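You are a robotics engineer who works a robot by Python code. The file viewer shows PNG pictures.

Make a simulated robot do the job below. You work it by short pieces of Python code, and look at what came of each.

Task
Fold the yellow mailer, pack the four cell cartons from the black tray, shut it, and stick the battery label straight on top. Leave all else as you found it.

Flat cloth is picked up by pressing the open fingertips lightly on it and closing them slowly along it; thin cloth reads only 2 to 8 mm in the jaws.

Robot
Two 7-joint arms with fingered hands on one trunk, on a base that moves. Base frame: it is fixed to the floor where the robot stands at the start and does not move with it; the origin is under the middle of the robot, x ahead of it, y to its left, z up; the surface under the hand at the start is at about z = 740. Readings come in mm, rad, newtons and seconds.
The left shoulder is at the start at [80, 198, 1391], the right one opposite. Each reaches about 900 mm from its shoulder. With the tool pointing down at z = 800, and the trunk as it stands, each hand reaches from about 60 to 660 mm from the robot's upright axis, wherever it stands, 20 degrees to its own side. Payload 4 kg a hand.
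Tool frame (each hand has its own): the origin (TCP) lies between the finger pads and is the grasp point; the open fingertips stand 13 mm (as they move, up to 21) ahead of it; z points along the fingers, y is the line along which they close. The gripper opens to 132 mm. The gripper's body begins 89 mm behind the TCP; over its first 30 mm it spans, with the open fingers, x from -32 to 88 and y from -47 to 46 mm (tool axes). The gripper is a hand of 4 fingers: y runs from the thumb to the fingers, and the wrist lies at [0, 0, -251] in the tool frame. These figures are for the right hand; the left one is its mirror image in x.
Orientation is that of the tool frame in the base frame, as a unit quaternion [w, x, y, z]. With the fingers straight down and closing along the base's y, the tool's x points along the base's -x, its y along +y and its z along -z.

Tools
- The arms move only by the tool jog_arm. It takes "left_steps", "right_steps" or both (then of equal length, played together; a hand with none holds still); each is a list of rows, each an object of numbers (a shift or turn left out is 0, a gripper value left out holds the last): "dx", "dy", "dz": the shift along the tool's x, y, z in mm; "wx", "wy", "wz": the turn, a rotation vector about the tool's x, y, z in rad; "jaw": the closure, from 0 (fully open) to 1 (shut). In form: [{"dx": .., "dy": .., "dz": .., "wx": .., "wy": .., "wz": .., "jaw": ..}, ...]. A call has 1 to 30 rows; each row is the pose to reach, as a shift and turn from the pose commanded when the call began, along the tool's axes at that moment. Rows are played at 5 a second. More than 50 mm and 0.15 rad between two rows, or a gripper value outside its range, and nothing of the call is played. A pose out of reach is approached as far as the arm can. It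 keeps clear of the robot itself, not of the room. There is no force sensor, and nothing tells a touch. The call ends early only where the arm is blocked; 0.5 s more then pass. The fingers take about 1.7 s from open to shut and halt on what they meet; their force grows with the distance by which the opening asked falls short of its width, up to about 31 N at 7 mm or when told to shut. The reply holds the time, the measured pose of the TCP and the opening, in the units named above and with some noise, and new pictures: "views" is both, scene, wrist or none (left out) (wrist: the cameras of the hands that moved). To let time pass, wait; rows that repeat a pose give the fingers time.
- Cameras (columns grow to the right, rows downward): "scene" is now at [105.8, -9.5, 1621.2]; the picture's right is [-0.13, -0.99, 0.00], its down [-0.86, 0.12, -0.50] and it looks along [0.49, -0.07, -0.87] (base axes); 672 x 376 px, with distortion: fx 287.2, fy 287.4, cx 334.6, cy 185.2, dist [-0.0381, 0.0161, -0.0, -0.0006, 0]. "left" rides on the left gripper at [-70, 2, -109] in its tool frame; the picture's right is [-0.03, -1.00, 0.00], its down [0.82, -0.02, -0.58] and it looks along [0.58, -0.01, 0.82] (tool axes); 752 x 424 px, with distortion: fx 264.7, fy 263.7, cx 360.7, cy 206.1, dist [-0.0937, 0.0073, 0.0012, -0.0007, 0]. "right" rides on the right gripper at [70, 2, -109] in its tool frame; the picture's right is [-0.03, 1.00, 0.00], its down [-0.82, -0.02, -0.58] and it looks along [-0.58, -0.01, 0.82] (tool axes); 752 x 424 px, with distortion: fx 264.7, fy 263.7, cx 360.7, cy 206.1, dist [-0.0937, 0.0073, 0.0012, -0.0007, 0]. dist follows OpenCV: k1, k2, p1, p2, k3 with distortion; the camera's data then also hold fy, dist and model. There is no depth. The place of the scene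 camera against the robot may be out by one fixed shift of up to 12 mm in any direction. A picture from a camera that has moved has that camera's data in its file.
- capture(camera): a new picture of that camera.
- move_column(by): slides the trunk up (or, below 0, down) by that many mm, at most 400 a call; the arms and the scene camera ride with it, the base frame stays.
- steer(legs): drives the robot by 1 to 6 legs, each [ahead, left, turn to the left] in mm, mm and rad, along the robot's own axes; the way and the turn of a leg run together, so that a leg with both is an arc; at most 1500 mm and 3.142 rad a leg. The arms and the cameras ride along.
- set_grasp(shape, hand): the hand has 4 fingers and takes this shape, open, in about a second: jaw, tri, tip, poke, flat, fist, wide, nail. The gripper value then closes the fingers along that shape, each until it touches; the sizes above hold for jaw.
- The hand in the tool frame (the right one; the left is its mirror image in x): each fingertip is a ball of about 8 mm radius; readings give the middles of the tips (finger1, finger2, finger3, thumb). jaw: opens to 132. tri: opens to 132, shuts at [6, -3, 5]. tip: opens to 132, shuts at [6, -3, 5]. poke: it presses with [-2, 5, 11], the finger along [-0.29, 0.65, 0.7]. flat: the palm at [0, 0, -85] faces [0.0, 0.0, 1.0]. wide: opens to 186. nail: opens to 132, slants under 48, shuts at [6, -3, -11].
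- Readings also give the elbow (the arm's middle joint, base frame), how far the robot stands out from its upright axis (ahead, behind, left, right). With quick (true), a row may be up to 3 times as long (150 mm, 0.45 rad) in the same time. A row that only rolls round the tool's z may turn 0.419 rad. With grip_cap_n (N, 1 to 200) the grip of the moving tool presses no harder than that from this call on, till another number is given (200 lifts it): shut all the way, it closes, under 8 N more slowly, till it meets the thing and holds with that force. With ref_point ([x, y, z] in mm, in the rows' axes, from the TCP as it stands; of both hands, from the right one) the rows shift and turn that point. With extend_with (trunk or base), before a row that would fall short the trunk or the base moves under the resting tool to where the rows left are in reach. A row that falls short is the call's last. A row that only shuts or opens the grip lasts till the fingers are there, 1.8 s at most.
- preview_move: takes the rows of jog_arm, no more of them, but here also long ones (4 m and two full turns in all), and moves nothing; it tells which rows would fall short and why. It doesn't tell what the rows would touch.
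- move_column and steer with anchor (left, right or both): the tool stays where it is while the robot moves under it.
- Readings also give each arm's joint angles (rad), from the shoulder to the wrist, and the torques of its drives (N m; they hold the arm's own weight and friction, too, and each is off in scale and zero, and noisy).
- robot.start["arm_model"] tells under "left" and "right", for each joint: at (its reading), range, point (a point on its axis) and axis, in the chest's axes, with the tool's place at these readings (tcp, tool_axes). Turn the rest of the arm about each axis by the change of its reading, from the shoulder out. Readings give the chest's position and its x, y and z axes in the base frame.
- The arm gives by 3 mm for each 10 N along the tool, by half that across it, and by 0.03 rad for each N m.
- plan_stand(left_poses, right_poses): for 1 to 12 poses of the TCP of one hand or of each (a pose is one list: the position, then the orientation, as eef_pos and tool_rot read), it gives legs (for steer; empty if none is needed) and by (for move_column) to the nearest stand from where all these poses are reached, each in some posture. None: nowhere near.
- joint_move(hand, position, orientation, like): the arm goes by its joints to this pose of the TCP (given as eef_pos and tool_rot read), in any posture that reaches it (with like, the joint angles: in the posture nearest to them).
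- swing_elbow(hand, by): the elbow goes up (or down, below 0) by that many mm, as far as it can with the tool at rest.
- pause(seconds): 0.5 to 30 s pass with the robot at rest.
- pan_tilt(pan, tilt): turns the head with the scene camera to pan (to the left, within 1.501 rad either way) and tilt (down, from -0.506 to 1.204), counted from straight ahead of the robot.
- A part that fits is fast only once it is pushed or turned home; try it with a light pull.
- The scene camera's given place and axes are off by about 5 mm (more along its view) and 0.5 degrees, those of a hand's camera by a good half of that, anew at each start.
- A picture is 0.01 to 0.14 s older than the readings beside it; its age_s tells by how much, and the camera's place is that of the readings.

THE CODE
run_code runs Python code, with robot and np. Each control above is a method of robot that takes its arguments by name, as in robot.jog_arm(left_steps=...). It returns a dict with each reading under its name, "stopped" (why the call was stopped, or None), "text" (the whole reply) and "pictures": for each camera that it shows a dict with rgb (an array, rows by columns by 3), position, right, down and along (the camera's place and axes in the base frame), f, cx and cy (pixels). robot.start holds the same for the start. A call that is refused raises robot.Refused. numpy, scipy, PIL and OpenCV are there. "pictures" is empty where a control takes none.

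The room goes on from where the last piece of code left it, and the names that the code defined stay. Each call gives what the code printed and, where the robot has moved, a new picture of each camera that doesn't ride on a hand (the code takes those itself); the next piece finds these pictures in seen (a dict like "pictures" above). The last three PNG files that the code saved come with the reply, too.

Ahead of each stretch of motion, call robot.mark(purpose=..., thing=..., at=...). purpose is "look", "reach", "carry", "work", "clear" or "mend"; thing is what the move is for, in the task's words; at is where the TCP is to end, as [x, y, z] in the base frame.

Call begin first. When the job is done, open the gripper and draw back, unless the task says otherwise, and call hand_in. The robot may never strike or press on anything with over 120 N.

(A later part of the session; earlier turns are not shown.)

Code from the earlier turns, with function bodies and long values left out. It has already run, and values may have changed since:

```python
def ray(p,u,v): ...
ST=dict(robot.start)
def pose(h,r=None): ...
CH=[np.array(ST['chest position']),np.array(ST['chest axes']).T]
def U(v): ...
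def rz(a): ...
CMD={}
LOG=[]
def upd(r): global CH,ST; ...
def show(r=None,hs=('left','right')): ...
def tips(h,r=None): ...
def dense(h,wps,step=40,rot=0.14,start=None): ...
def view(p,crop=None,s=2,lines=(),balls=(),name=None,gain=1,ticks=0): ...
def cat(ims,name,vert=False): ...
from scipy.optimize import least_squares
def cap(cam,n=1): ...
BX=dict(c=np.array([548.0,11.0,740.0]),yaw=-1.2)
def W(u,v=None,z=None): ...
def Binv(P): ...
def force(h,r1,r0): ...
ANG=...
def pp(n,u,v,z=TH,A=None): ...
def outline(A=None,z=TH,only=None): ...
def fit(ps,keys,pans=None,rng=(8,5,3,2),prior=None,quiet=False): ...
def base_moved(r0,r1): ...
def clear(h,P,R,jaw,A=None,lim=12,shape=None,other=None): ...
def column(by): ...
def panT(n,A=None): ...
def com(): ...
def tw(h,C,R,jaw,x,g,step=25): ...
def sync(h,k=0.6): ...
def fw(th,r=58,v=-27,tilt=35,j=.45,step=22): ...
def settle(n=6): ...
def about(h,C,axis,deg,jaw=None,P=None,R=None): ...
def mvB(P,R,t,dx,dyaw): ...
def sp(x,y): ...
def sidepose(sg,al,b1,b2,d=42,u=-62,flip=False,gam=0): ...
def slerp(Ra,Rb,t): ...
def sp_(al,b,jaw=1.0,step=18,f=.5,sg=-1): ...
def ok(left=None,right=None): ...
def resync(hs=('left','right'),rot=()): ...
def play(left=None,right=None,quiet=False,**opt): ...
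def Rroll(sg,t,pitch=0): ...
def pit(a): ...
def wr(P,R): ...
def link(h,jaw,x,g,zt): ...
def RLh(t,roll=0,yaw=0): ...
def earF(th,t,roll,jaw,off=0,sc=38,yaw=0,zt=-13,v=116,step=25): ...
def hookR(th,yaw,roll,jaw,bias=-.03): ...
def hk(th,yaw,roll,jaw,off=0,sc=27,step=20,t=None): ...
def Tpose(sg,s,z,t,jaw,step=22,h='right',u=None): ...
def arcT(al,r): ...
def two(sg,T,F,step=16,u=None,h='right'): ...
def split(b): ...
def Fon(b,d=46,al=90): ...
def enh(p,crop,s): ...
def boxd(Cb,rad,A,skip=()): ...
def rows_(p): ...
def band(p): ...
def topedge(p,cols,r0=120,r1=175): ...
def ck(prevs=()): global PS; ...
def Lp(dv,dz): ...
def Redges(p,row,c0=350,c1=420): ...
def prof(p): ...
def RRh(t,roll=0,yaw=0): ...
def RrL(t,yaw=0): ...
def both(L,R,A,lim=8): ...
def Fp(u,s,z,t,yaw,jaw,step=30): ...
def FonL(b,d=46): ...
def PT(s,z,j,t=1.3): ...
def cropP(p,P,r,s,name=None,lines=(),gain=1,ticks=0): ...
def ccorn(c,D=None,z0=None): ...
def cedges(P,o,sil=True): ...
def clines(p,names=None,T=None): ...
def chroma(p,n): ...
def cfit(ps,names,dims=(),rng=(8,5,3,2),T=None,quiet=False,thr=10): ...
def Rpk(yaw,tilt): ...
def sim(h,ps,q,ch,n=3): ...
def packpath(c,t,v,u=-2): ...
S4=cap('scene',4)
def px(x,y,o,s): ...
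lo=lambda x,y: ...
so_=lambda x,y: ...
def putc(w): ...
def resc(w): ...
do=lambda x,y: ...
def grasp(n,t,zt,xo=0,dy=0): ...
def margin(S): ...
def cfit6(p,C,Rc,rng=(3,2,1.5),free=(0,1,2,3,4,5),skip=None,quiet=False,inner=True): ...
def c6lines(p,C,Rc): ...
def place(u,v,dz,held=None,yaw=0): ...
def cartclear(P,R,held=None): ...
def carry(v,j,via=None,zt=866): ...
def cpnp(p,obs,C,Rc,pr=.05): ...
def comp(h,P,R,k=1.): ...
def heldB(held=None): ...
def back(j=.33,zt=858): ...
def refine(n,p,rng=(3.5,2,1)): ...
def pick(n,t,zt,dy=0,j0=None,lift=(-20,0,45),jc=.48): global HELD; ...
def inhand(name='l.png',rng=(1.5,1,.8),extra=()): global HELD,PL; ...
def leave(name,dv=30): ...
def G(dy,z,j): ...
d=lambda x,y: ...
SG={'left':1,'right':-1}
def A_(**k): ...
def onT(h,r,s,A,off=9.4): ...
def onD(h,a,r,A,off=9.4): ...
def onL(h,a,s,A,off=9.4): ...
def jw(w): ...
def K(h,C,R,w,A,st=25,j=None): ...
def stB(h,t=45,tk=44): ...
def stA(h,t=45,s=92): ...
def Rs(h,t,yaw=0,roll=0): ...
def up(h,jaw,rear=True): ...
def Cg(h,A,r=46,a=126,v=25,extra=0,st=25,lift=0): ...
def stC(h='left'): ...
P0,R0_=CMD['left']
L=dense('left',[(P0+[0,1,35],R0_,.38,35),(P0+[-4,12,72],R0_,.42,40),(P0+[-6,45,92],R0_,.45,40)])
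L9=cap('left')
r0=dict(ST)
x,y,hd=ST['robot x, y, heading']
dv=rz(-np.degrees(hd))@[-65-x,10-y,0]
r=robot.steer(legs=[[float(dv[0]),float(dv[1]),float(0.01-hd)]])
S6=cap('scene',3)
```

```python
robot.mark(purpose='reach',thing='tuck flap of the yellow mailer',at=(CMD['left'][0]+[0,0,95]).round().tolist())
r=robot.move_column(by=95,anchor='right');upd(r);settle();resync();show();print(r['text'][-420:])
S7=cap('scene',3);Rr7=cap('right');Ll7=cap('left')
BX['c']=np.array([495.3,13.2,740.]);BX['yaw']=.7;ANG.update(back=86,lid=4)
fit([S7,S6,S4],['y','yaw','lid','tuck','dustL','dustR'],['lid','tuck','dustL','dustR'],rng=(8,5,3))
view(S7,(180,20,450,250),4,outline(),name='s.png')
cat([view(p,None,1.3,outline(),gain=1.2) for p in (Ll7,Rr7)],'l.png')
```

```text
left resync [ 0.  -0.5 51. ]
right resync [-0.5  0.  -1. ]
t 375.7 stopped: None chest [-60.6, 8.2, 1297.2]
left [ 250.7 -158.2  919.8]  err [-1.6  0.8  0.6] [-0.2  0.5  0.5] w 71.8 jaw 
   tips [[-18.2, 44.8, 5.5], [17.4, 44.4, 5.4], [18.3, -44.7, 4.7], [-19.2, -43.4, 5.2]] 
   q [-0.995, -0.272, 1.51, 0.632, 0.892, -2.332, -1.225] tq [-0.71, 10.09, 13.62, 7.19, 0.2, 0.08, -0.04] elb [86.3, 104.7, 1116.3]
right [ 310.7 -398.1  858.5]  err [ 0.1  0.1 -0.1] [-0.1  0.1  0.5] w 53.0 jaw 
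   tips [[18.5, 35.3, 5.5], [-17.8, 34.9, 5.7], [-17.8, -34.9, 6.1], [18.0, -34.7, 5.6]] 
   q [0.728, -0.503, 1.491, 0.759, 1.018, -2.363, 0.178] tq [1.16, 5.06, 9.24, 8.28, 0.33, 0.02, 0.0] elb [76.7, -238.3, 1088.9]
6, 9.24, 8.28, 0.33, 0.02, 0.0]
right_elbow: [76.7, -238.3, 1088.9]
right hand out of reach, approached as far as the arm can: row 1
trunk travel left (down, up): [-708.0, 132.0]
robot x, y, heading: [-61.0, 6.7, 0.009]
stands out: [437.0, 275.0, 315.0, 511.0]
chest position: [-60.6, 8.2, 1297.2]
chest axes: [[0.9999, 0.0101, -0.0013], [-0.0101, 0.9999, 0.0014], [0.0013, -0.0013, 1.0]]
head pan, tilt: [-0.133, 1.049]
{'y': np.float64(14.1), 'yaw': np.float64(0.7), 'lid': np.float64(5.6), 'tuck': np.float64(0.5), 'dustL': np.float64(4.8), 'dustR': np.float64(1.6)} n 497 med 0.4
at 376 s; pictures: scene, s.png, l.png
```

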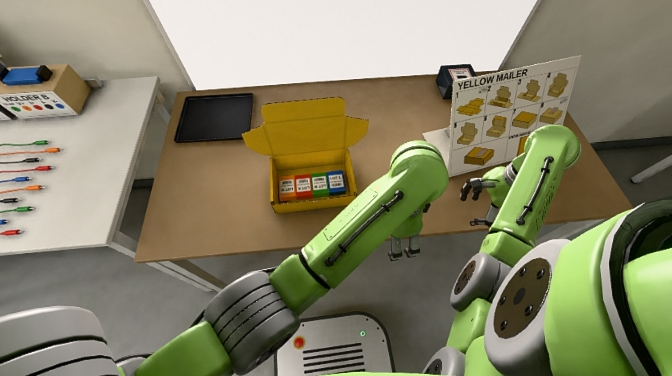

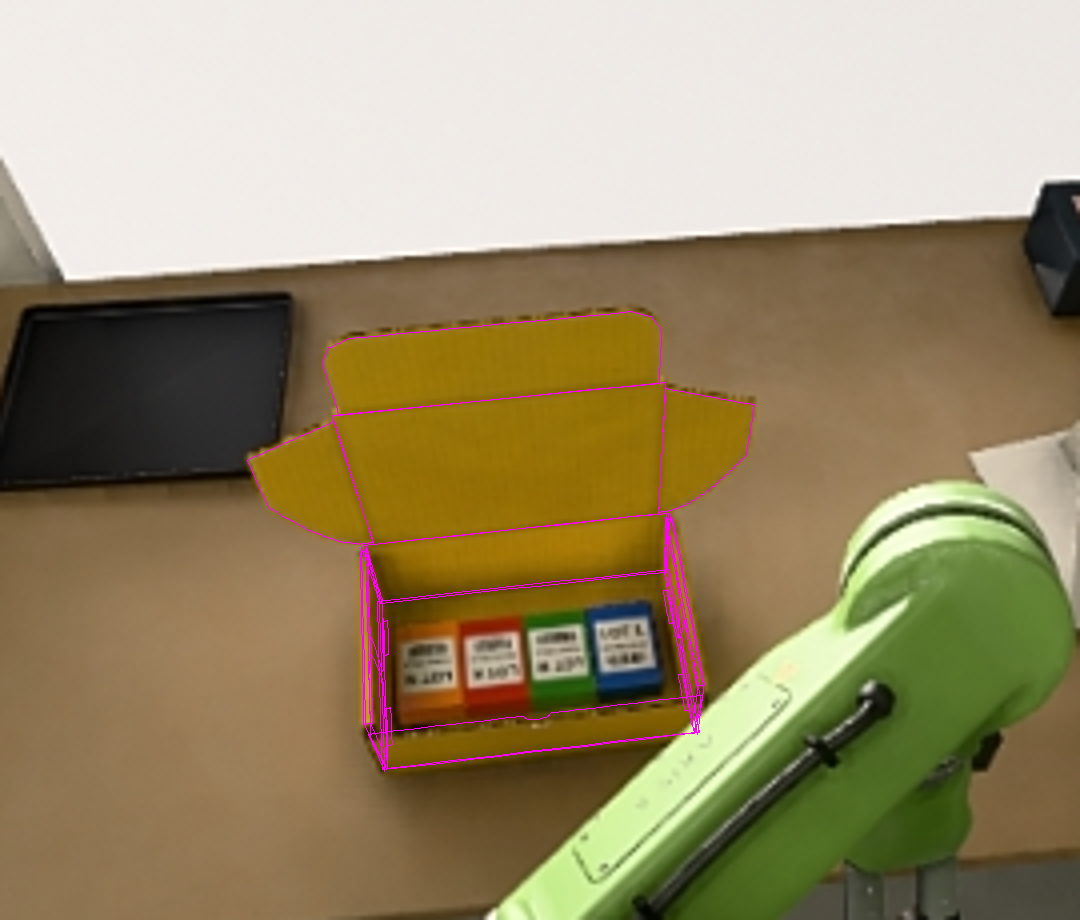

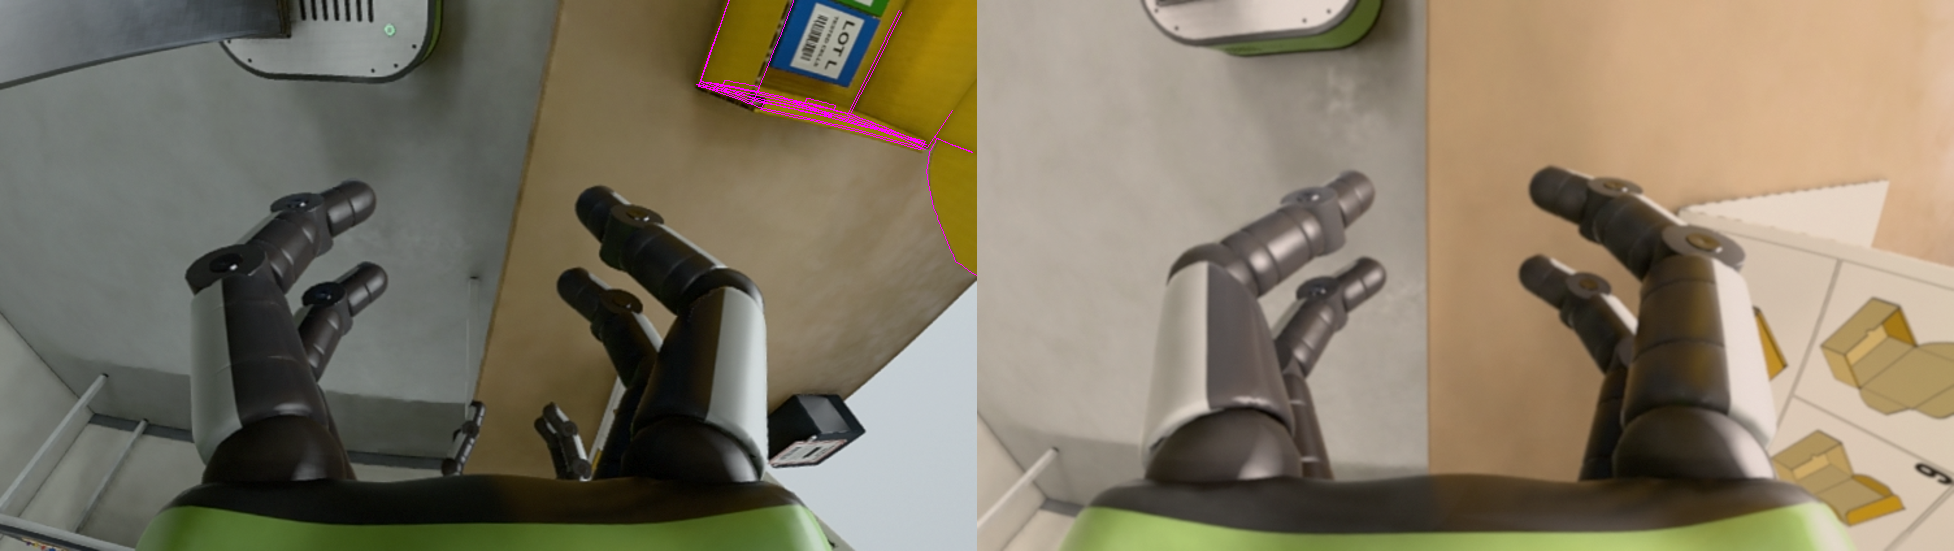

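```python
kA={h:stA(h) for h in SG}
L=dense('left',[([400,10,970],Rpk(-5,0),.6,45),([510,170,1045],Rs('left',25,12,0),.72,45),kA['left'][0][:4]])
Rr=dense('right',[([410,-300,930],Rs('right',22,0,5),.68,20),([520,-185,1030],Rs('right',38,0,10),.74,20),kA['right'][0][:3]+(15,)])
print(len(L),len(Rr))
for h,ps in (('left',L),('right',Rr)):
    ks=kA[h][1:]+stB(h)+(stC() if h=='left' else []);S=sim(h,ps+dense(h,[k[:4] for k in ks],start=ps[-1]),ST[h+'_joint angles'],CH,2)
    print(h,'mg',round(margin(S),2),'min',S[:,:7].min(0).round(2),'max',S.max(0).round(2))
for i in range(len(L)):
    r_=Rr[min(i,len(Rr)-1)];c=clear('left',*L[i],ANG,20,other=r_)+clear('right',*r_,ANG,20)
    if c: print(i,c)
ok(L,Rr)
robot.mark(purpose='reach',thing='tuck flap of the yellow mailer',at=kA['left'][1][0].round().tolist())
play(L,Rr);settle()
PS={c:cap(c) for c in ('scene','left','right')}
cat([view(PS[h],None,1.3,outline(),gain=1.2) for h in ('left','right')],'l.png')
```

```text
29 23
left mg 0.19 min [-0.95 -0.75  0.9   0.1  -0.16 -2.62 -1.14] max [ 0.35  0.41  1.63  1.21  1.61 -1.22  1.28  0.09]
right mg 0.17 min [ 0.17 -0.55  0.9   0.15  1.04 -2.44 -0.52] max [ 0.7   0.44  1.63  1.03  1.6  -1.39  0.99  0.09]
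every row is in reach
left fingertips at the last pose, as now bent (base frame): [[603.0, 151.0, 1046.0], [607.0, 177.0, 1021.0], [520.0, 175.0, 1007.0], [516.0, 149.0, 1033.0]]
right fingertips at the last pose, as now bent (base frame): [[597.0, -112.0, 1049.0], [602.0, -137.0, 1024.0], [533.0, -139.0, 1012.0], [529.0, -113.0, 1037.0]]
t 382.6 stopped: None chest [-58.0, 11.5, 1294.3]
left [ 561.4  164.4 1029.1]  err [-2.6  2.3 -6. ] [-0.5  0.5  0.8] w 31.8 jaw 
   tips [[-17.5, 24.2, 5.2], [18.3, 23.5, 5.6], [17.4, -24.3, 4.4], [-18.5, -23.2, 5.0]] 
   q [0.248, 0.326, 1.285, 0.168, 1.6, -2.203, 0.648] tq [-0.81, 15.6, 13.34, 6.82, 0.98, 0.6, -0.07] elb [228.0, 264.4, 1177.2]
right [ 565.8 -128.3 1033.5]  err [-1.5  3.9 -1.6] [-0.4 -0.   0.6] w 33.0 jaw 
   tips [[17.5, 24.7, 5.3], [-18.4, 23.8, 4.9], [-18.3, -23.6, 4.2], [17.7, -25.2, 5.2]] 
   q [0.237, 0.347, 1.272, 0.173, 1.606, -2.224, 0.649] tq [0.77, 9.7, 9.64, 8.37, 0.84, 0.37, 0.02] elb [234.5, -234.3, 1182.4]
at 383 s; pictures: scene, l.png
```

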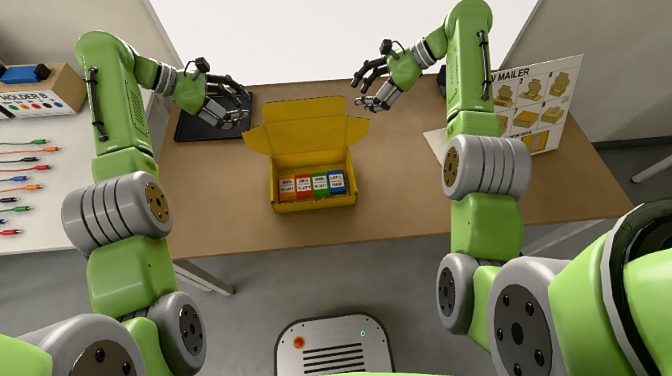

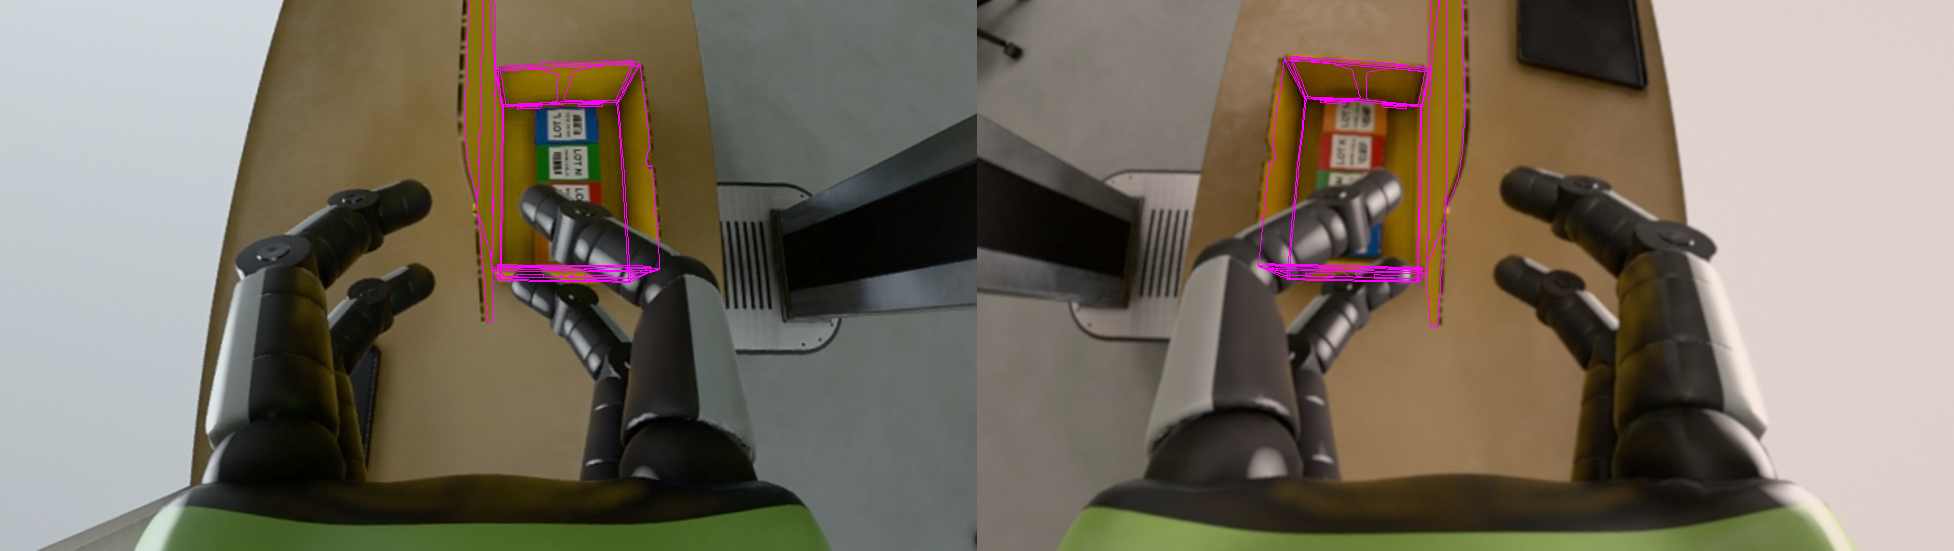

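```python
fit([PS['scene'],PS['left'],PS['right']],['x','y','yaw','lid','tuck','dustL','dustR','front'],['lid','tuck','dustL','dustR','front'],rng=(5,3,2))
cat([view(PS['left'],(300,0,540,270),3.8,outline(z=1.4,only=['tuck','dustL','front','spL','spR','back']),gain=1.3),view(PS['right'],(180,0,420,270),3.8,outline(z=1.4,only=['tuck','dustR','front','spL','spR','back']),gain=1.3)],'l.png')
print(BX,ANG)
```

```text
{'x': np.float64(494.2), 'y': np.float64(15.0), 'yaw': np.float64(0.4), 'lid': np.float64(5.8), 'tuck': np.float64(-0.5), 'dustL': np.float64(3.7), 'dustR': np.float64(0.3), 'front': np.float64(82.0)} n 404 med 0.43
{'c': array([494.157,  15.023, 740.   ]), 'yaw': np.float64(0.4449991346955886)} {'front': np.float64(81.98542310635584), 'back': 86, 'lid': np.float64(5.789748244283465), 'tuck': np.float64(-0.5454421369935509), 'dustL': np.float64(3.6608150144130063), 'dustR': np.float64(0.27005167173571176), 'earFL': 90, 'earFR': 90, 'earBL': 90, 'earBR': 90, 'sideL': 90, 'sideR': 90, 'spL': 90, 'spR': 90, 'inL': 90, 'inR': 90, 'tilt': 0}
at 383 s; pictures: l.png
```

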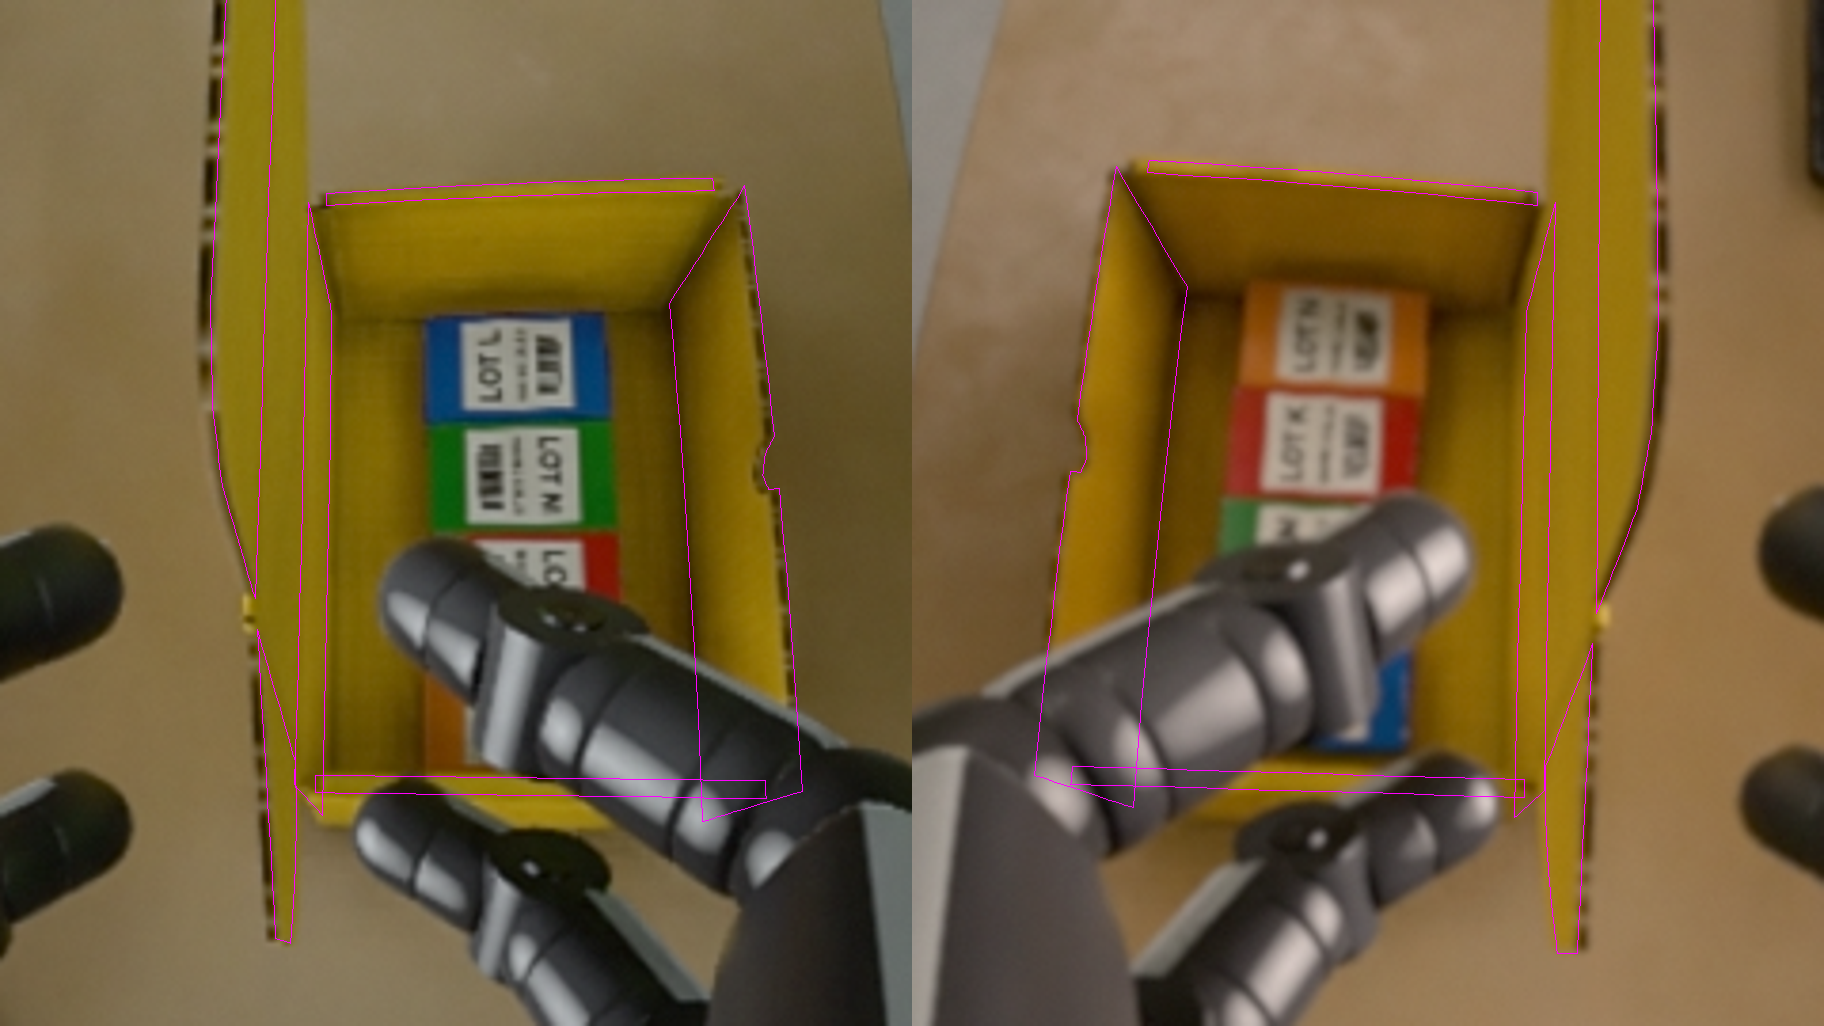

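```python
ANG.update(lid=5.3,tuck=0,dustL=3,dustR=0)
def stA(h,t=45,s=92):
    o=[];A=A_()
    o+=[None,K(h,onT(h,46,s,A,25),Rs(h,t,0,10),32,A,20)]
    o+=[K(h,onT(h,46,s,A,15),Rs(h,t,0,10),14,A),K(h,onT(h,45,s,A),Rs(h,t,0,10),2.8,A,j=1.)]
    for f,l,ro in ((15,8,27),(30,10,42),(45,10,56)): A=A_(tuck=f,lid=l);o+=[K(h,onT(h,44.5,s,A),Rs(h,t,0,ro),2.8,A,j=1.)]
    return o
def ERR(h,k=.85): return k*(pose(h)[0]-CMD[h][0])
def rows(h,ks,e=None):
    e=ERR(h) if e is None else e
    return dense(h,[(k[0]-e,)+tuple(k[1:4]) for k in ks])
def pics(name='l.png',only=None,s=2.0,crop=(130,0,620,400)):
    global PS
    PS={c:cap(c) for c in ('scene','left','right')}
    cat([view(PS[h],crop,s,outline(z=1.4,only=only or ['tuck','lid','dustL','dustR','front','spL','spR']),gain=1.3) for h in ('left','right')],name)
kA={h:stA(h) for h in SG}
P={h:rows(h,kA[h][1:2]+kA[h][1:2]) for h in SG}
ok(P['left'],P['right'])
robot.mark(purpose='reach',thing='tuck flap of the yellow mailer',at=kA['left'][1][0].round().tolist())
play(P['left'],P['right']);settle()
for h in SG: print(h,(pose(h)[0]-kA[h][1][0]).round(1))
pics()
```

```text
every row is in reach
left fingertips at the last pose, as now bent (base frame): [[595.0, 111.0, 1010.0], [598.0, 136.0, 985.0], [551.0, 135.0, 977.0], [548.0, 110.0, 1002.0]]
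right fingertips at the last pose, as now bent (base frame): [[596.0, -76.0, 1010.0], [599.0, -101.0, 985.0], [552.0, -102.0, 977.0], [546.0, -77.0, 1001.0]]
t 384.6 stopped: None chest [-58.6, 11.2, 1292.2]
left [573.1 124.9 996.8]  err [-2.1  3.  -4.8] [-0.4  0.5  1.1] w 31.8 jaw 
   tips [[-17.5, 24.2, 5.2], [18.3, 23.5, 5.6], [17.4, -24.3, 4.4], [-18.5, -23.2, 5.0]] 
   q [0.169, 0.316, 1.175, 0.26, 1.52, -2.082, 0.609] tq [-0.82, 15.67, 13.44, 7.08, 0.99, 0.61, -0.05] elb [234.1, 249.2, 1155.9]
right [572.5 -94.  997.5]  err [-3.4  2.  -0.4] [-0.4 -0.   0.4] w 33.0 jaw 
   tips [[17.5, 24.7, 5.3], [-18.4, 23.8, 4.9], [-18.3, -23.6, 4.2], [17.7, -25.2, 5.2]] 
   q [0.171, 0.314, 1.154, 0.3, 1.532, -2.117, 0.62] tq [1.37, 10.31, 9.33, 8.2, 0.89, 0.4, 0.01] elb [239.3, -219.4, 1150.3]
left [0.1 1.  0.3]
right [-2.2 -1.4  1. ]
at 385 s; pictures: scene, l.png
```

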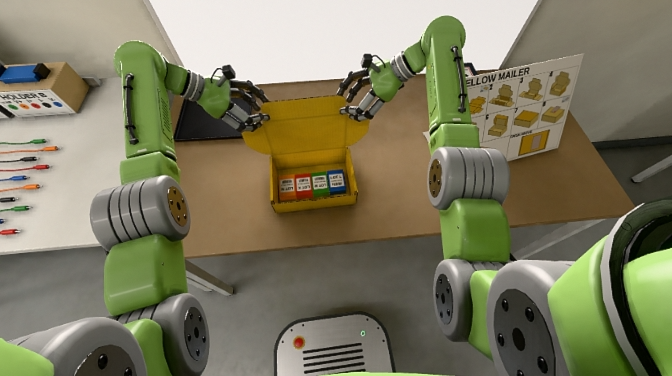

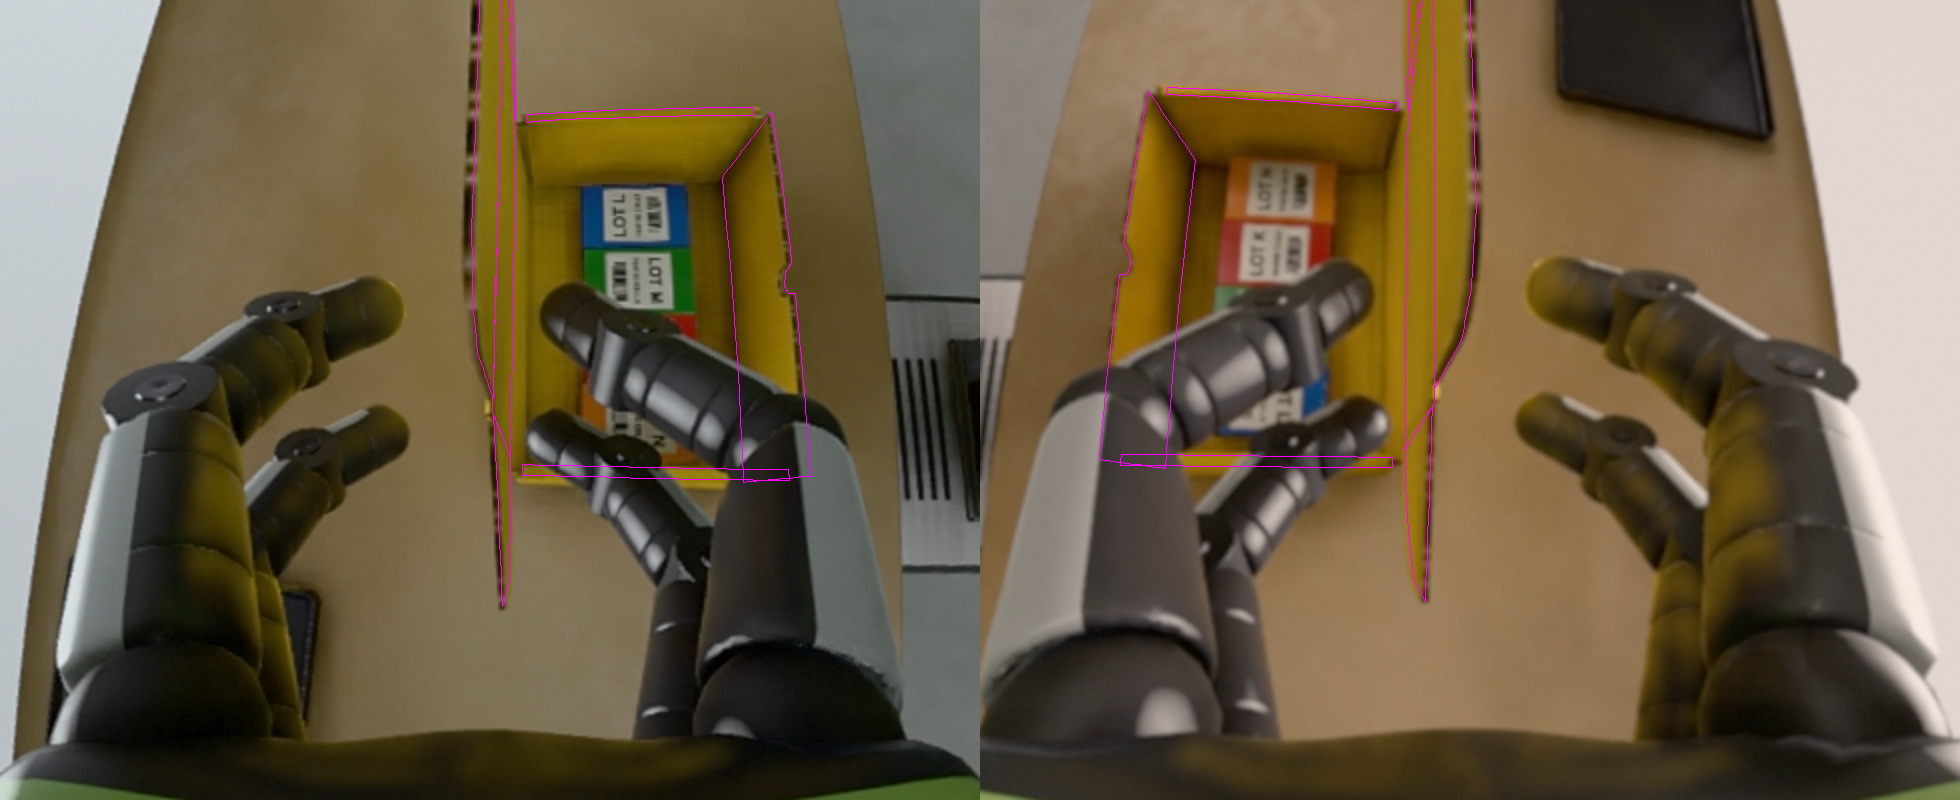

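```python
E={h:ERR(h) for h in SG}
P={h:rows(h,kA[h][2:4]+[kA[h][3]]*3+kA[h][4:],E[h]) for h in SG}
print([len(P[h]) for h in SG]);ok(P['left'],P['right'])
robot.mark(purpose='work',thing='tuck flap of the yellow mailer',at=kA['left'][-1][0].round().tolist())
r0=dict(ST);play(P['left'],P['right'],grip_cap_n=22);settle()
for h in SG: print(h,(pose(h)[0]-kA[h][-1][0]).round(1),force(h,ST,r0).round(1))
ANG.update(tuck=45,lid=10)
pics()
fit([PS['scene']],['lid','tuck'],['lid','tuck','dustL','dustR'],rng=(8,5,3))
view(PS['scene'],(200,50,420,230),5,outline(),name='s.png')
```

```text
[13, 13]
every row is in reach
left fingertips at the last pose, as now bent (base frame): [[538.0, 109.0, 1009.0], [558.0, 135.0, 995.0], [531.0, 134.0, 955.0], [511.0, 108.0, 971.0]]
right fingertips at the last pose, as now bent (base frame): [[540.0, -75.0, 1010.0], [561.0, -100.0, 995.0], [534.0, -101.0, 955.0], [512.0, -76.0, 968.0]]
t 389.4 stopped: None chest [-65.0, 10.6, 1290.5]
left [528.  125.9 989.8]  err [-6.4  4.8  0.9] [-0.1  0.2  0.7] w 0.0 jaw 
   tips [[-18.0, 7.0, 5.4], [17.5, 6.3, 4.2], [18.2, -4.3, 4.8], [-18.8, -4.3, 4.0]] 
   q [0.236, -0.454, 1.241, 1.037, 1.475, -1.506, -0.248] tq [-0.57, 6.03, 10.24, 5.73, 0.12, 0.25, -0.2] elb [86.1, 228.2, 1046.3]
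right [531.5 -92.2 989.4]  err [-5.7  2.4  4.3] [-0.3 -0.2  0.3] w 3.1 jaw 
   tips [[17.9, 9.0, 3.5], [-17.5, 4.7, 4.2], [-18.1, -4.5, 3.7], [19.3, -4.7, 1.9]] 
   q [0.237, -0.463, 1.286, 0.983, 1.484, -1.506, -0.281] tq [2.06, 3.42, 6.52, 5.29, -0.48, -0.05, -0.1] elb [90.5, -204.1, 1052.7]
left [-4.6  2.3  5. ] [11.  -2.2  4.5]
right [-2.8  0.7  4.6] [4.2 2.  6.3]
{'lid': np.float64(8.2), 'tuck': np.float64(45.0)} n 6 med 0.38
at 389 s; pictures: scene, l.png, s.png
```

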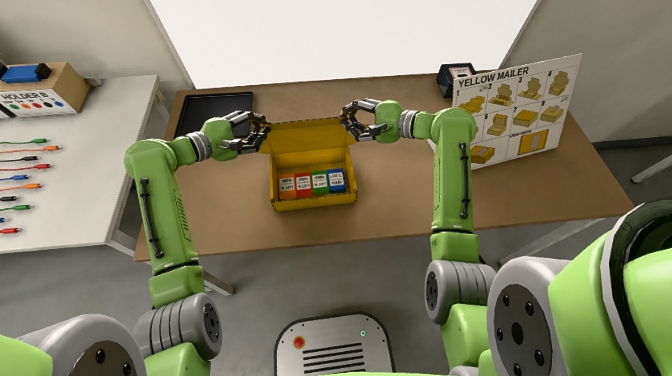

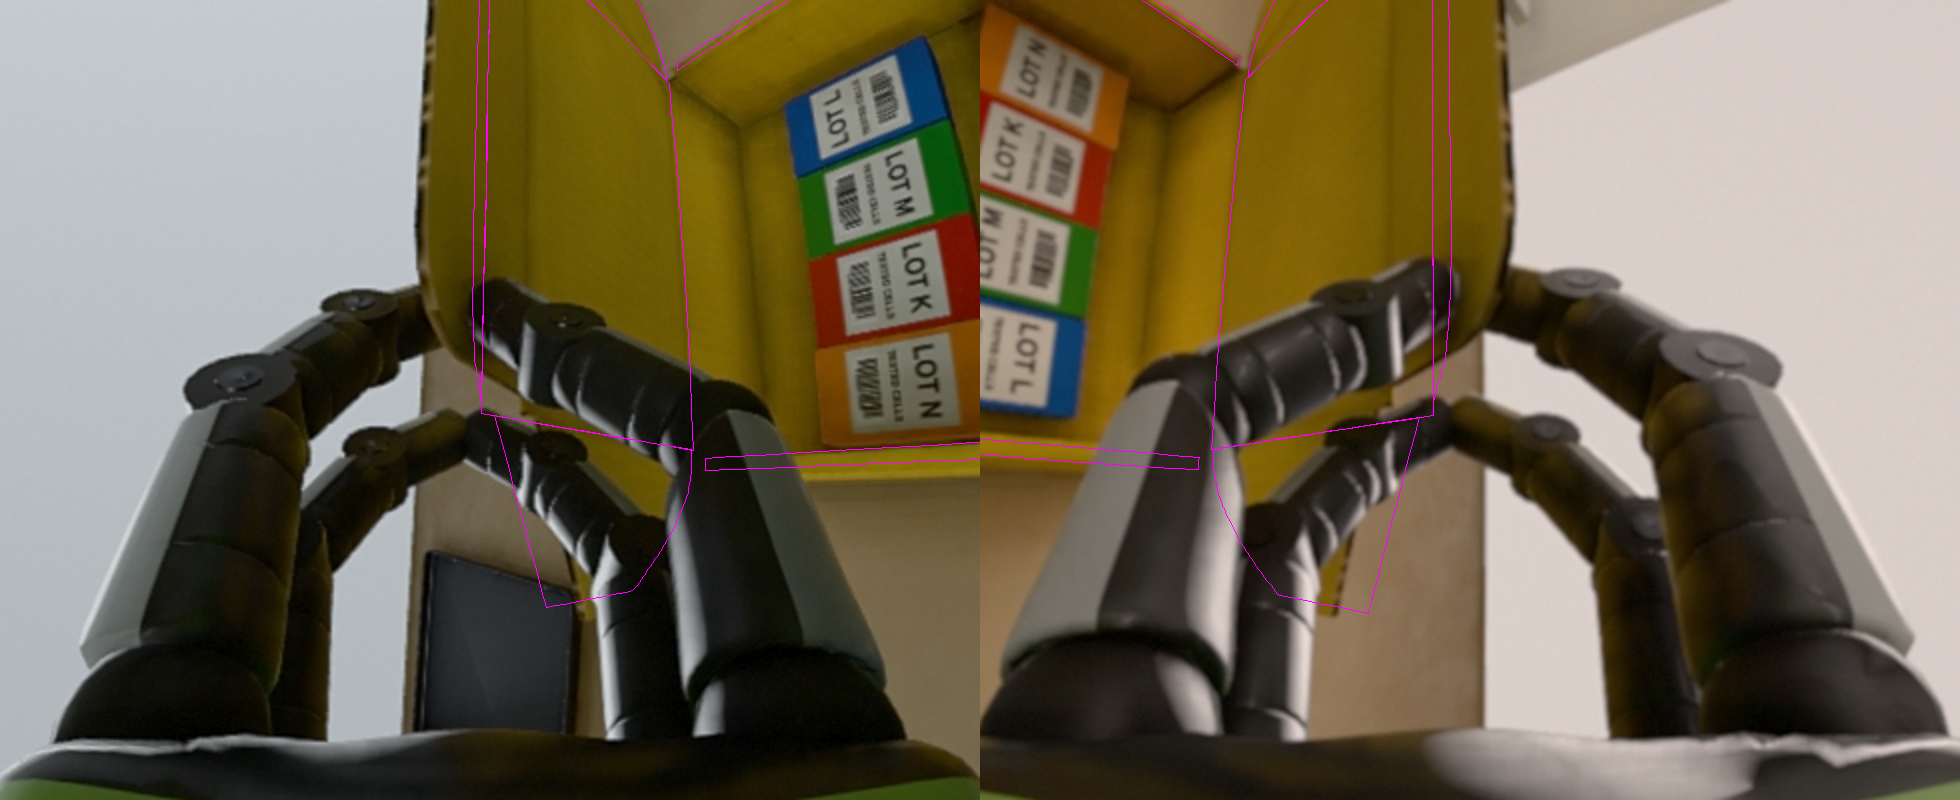

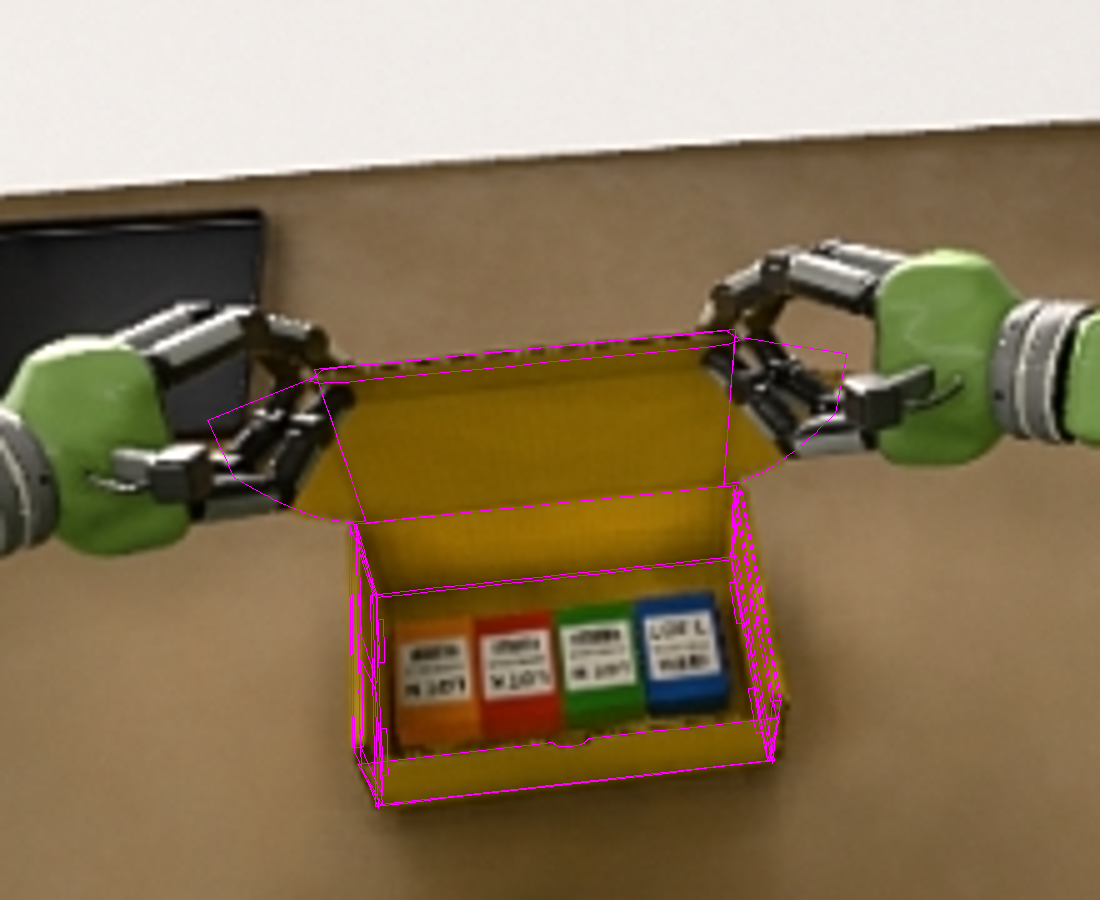

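```python
def fitlines(obs,keys,pr=.005):
    """obs: (picture, uv, panel, (u0,v0), (u1,v1), z)"""
    def put(w):
        c=BX['c'].copy()
        for k,v in zip(keys,w):
            if k in('x','y','z'): c['xyz'.index(k)]=v
            elif k=='yaw': BX['yaw']=v
            else: ANG[k]=v
        BX['c']=c
    w0=np.array([BX['c']['xyz'.index(k)] if k in('x','y','z') else BX['yaw'] if k=='yaw' else ANG[k] for k in keys],float)
    def res(w):
        put(w);o=[]
        for p,uv,n,a,b,z in obs:
            A=W(pp(n,*a,z));B=W(pp(n,*b,z));c=np.array(p['position']);N=U(np.cross(A-c,B-c));o.append(N@ray(p,*uv)*p['f'])
        return np.r_[o,(w-w0)*pr]
    s=least_squares(res,w0,loss='soft_l1');put(s.x);print(dict(zip(keys,s.x.round(1))),s.fun[:len(obs)].round(1))
dl=lambda x,y:px(x,y,(130,0),2);dr=lambda x,y:px(x-980,y,(130,0),2)
TIP=('tuck',(365,-86),(365,86),1.4);HNG=('lid',(298,-105),(298,105),2.8)
fitlines([(PS['left'],dl(428,100),*TIP),(PS['left'],dl(423,220),*TIP),(PS['right'],dr(1505,100),*TIP),(PS['right'],dr(1508,220),*TIP),
(PS['left'],dl(527,150),*HNG),(PS['right'],dr(1392,150),*HNG),(PS['left'],dl(575,570),'dustL',(269,172.7),(292,110),1.4),(PS['right'],dr(1345,570),'dustR',(269,-172.7),(292,-110),1.4)],['lid','tuck'])
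def inP(n,X):
    R,t=panT(n);return (Binv(X)-t)@R
for h in SG: print(h,inP('tuck',tips(h)).round(1))
cat([view(PS[h],(130,0,620,400),2,outline(z=1.4,only=['tuck','lid','dustL','dustR','front','spL','spR']),gain=1.3) for h in ('left','right')],'l.png')
```

```text
{'lid': np.float64(16.6), 'tuck': np.float64(19.0)} [-0.1 -0.8  1.1  0.   0.2  0.2  1.6  0.4]
left [[342.   94.   -5.3]
 [319.7 120.2 -14.3]
 [314.5 120.2  -5. ]
 [338.8  94.4   5.7]]
right [[ 342.8  -92.3   -7.5]
 [ 317.8 -116.9  -14.4]
 [ 313.9 -117.7   -6.1]
 [ 339.   -92.6    5.8]]
at 389 s; pictures: l.png
```

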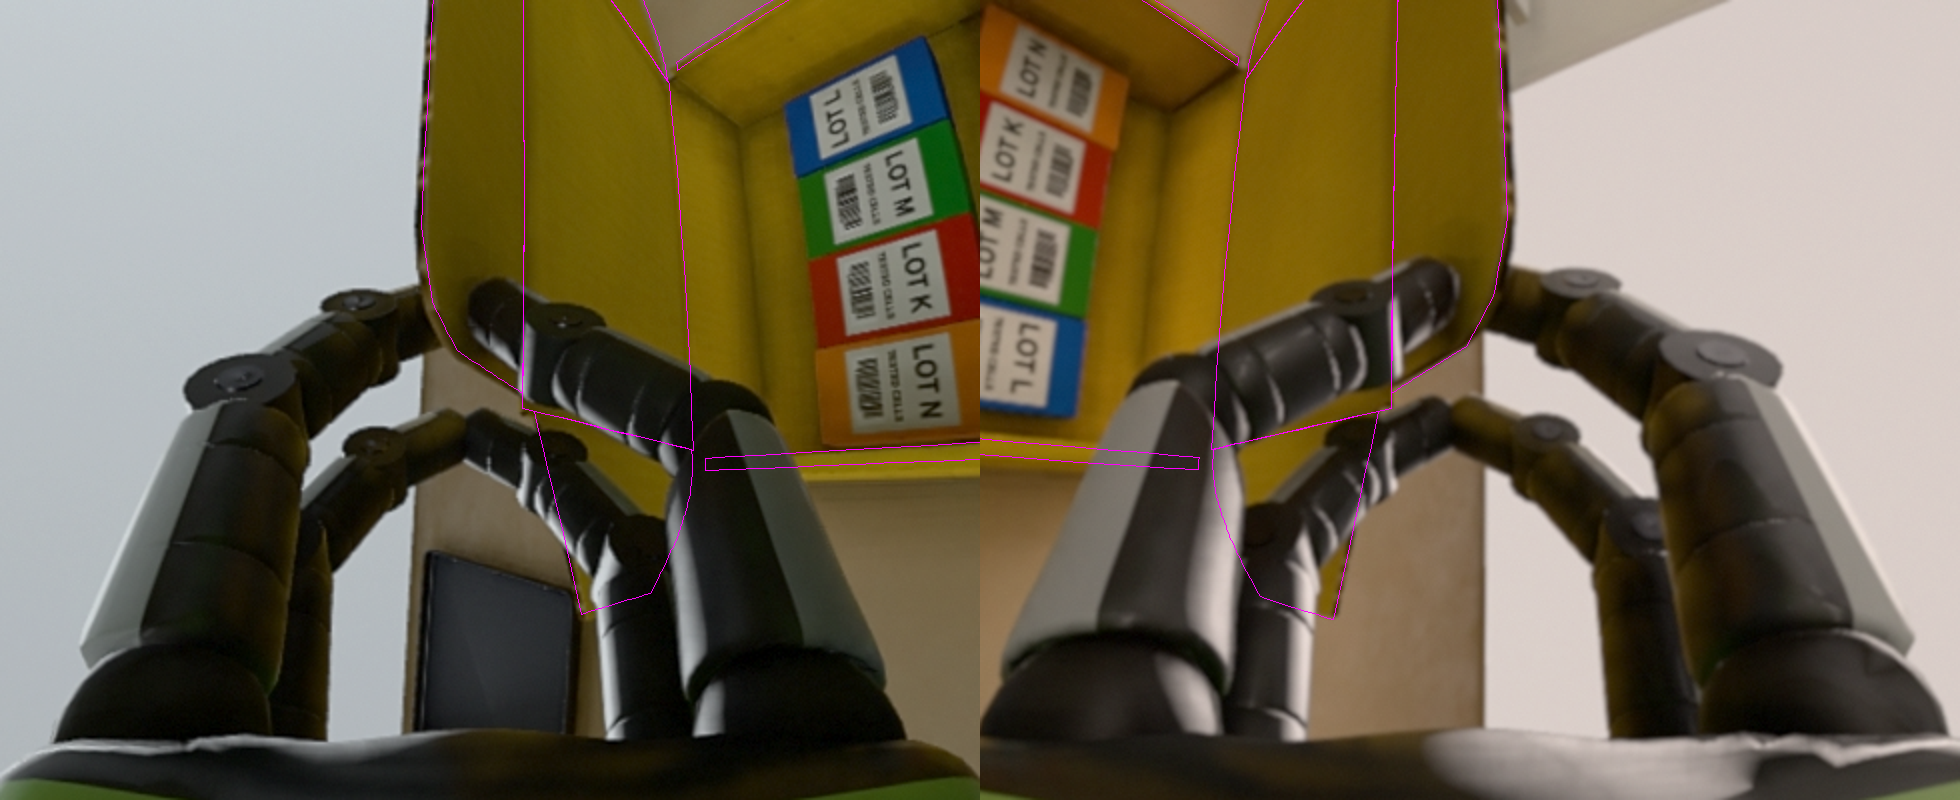

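```python
ks={h:[K(h,onT(h,44,92,A_(tuck=f,lid=l),7.5),Rs(h,45,0,ro),0,A_(tuck=f,lid=l),j=1.) for f,l,ro in ((54,10,60),(64,10,64))] for h in SG}
E={'left':np.array([-4,3,-3.]),'right':np.array([-4,2,1.])}
P={h:rows(h,ks[h],E[h]) for h in SG}
for h in SG: print(h,(ks[h][0][0]-pose(h)[0]).round(1),(ks[h][1][0]-pose(h)[0]).round(1),margin(sim(h,P[h],ST[h+'_joint angles'],CH)))
ok(P['left'],P['right'])
robot.mark(purpose='work',thing='tuck flap of the yellow mailer',at=ks['left'][-1][0].round().tolist())
play(P['left'],P['right']);settle()
for h in SG: print(h,(pose(h)[0]-ks[h][-1][0]).round(1),force(h,ST,r0).round(1))
ANG.update(tuck=64,lid=10)
pics()
```

```text
left [  0.5  -2.3 -10.4] [ -3.1  -2.4 -16.5] 0.26446634420065757
right [ -1.3  -0.8 -10. ] [ -4.9  -0.8 -16.1] 0.24661028626157028
every row is in reach
left fingertips at the last pose, as now bent (base frame): [[522.0, 107.0, 982.0], [542.0, 134.0, 970.0], [538.0, 134.0, 961.0], [514.0, 108.0, 972.0]]
right fingertips at the last pose, as now bent (base frame): [[522.0, -77.0, 982.0], [544.0, -102.0, 969.0], [539.0, -102.0, 960.0], [514.0, -78.0, 972.0]]
t 390.3 stopped: None chest [-63.7, 11.0, 1290.3]
left [523.9 126.1 976.4]  err [-5.   5.6  0.1] [-0.4  0.3  0.8] w 0.0 jaw 
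   tips [[-18.0, 7.0, 5.4], [17.5, 6.3, 4.2], [18.2, -4.3, 4.8], [-18.8, -4.3, 4.0]] 
   q [0.246, -0.497, 1.155, 1.101, 1.532, -1.391, -0.48] tq [-0.63, 5.71, 10.75, 6.78, 0.46, 0.25, -0.15] elb [65.3, 221.1, 1034.5]
right [525.7 -91.9 975.7]  err [-4.9  3.1  3.4] [ 0.1 -0.2  0.7] w 2.8 jaw 
   tips [[17.9, 9.0, 3.5], [-17.5, 4.7, 4.2], [-18.1, -4.5, 3.7], [19.3, -4.7, 1.9]] 
   q [0.255, -0.508, 1.199, 1.049, 1.557, -1.407, -0.513] tq [1.92, 3.58, 6.68, 5.85, -0.39, 0.22, -0.01] elb [67.7, -199.5, 1035.5]
left [-1.   2.6  3.1] [17.  -4.4  1.6]
right [-0.9  1.1  2.4] [5.3 2.7 5.4]
at 390 s; pictures: scene, l.png
```

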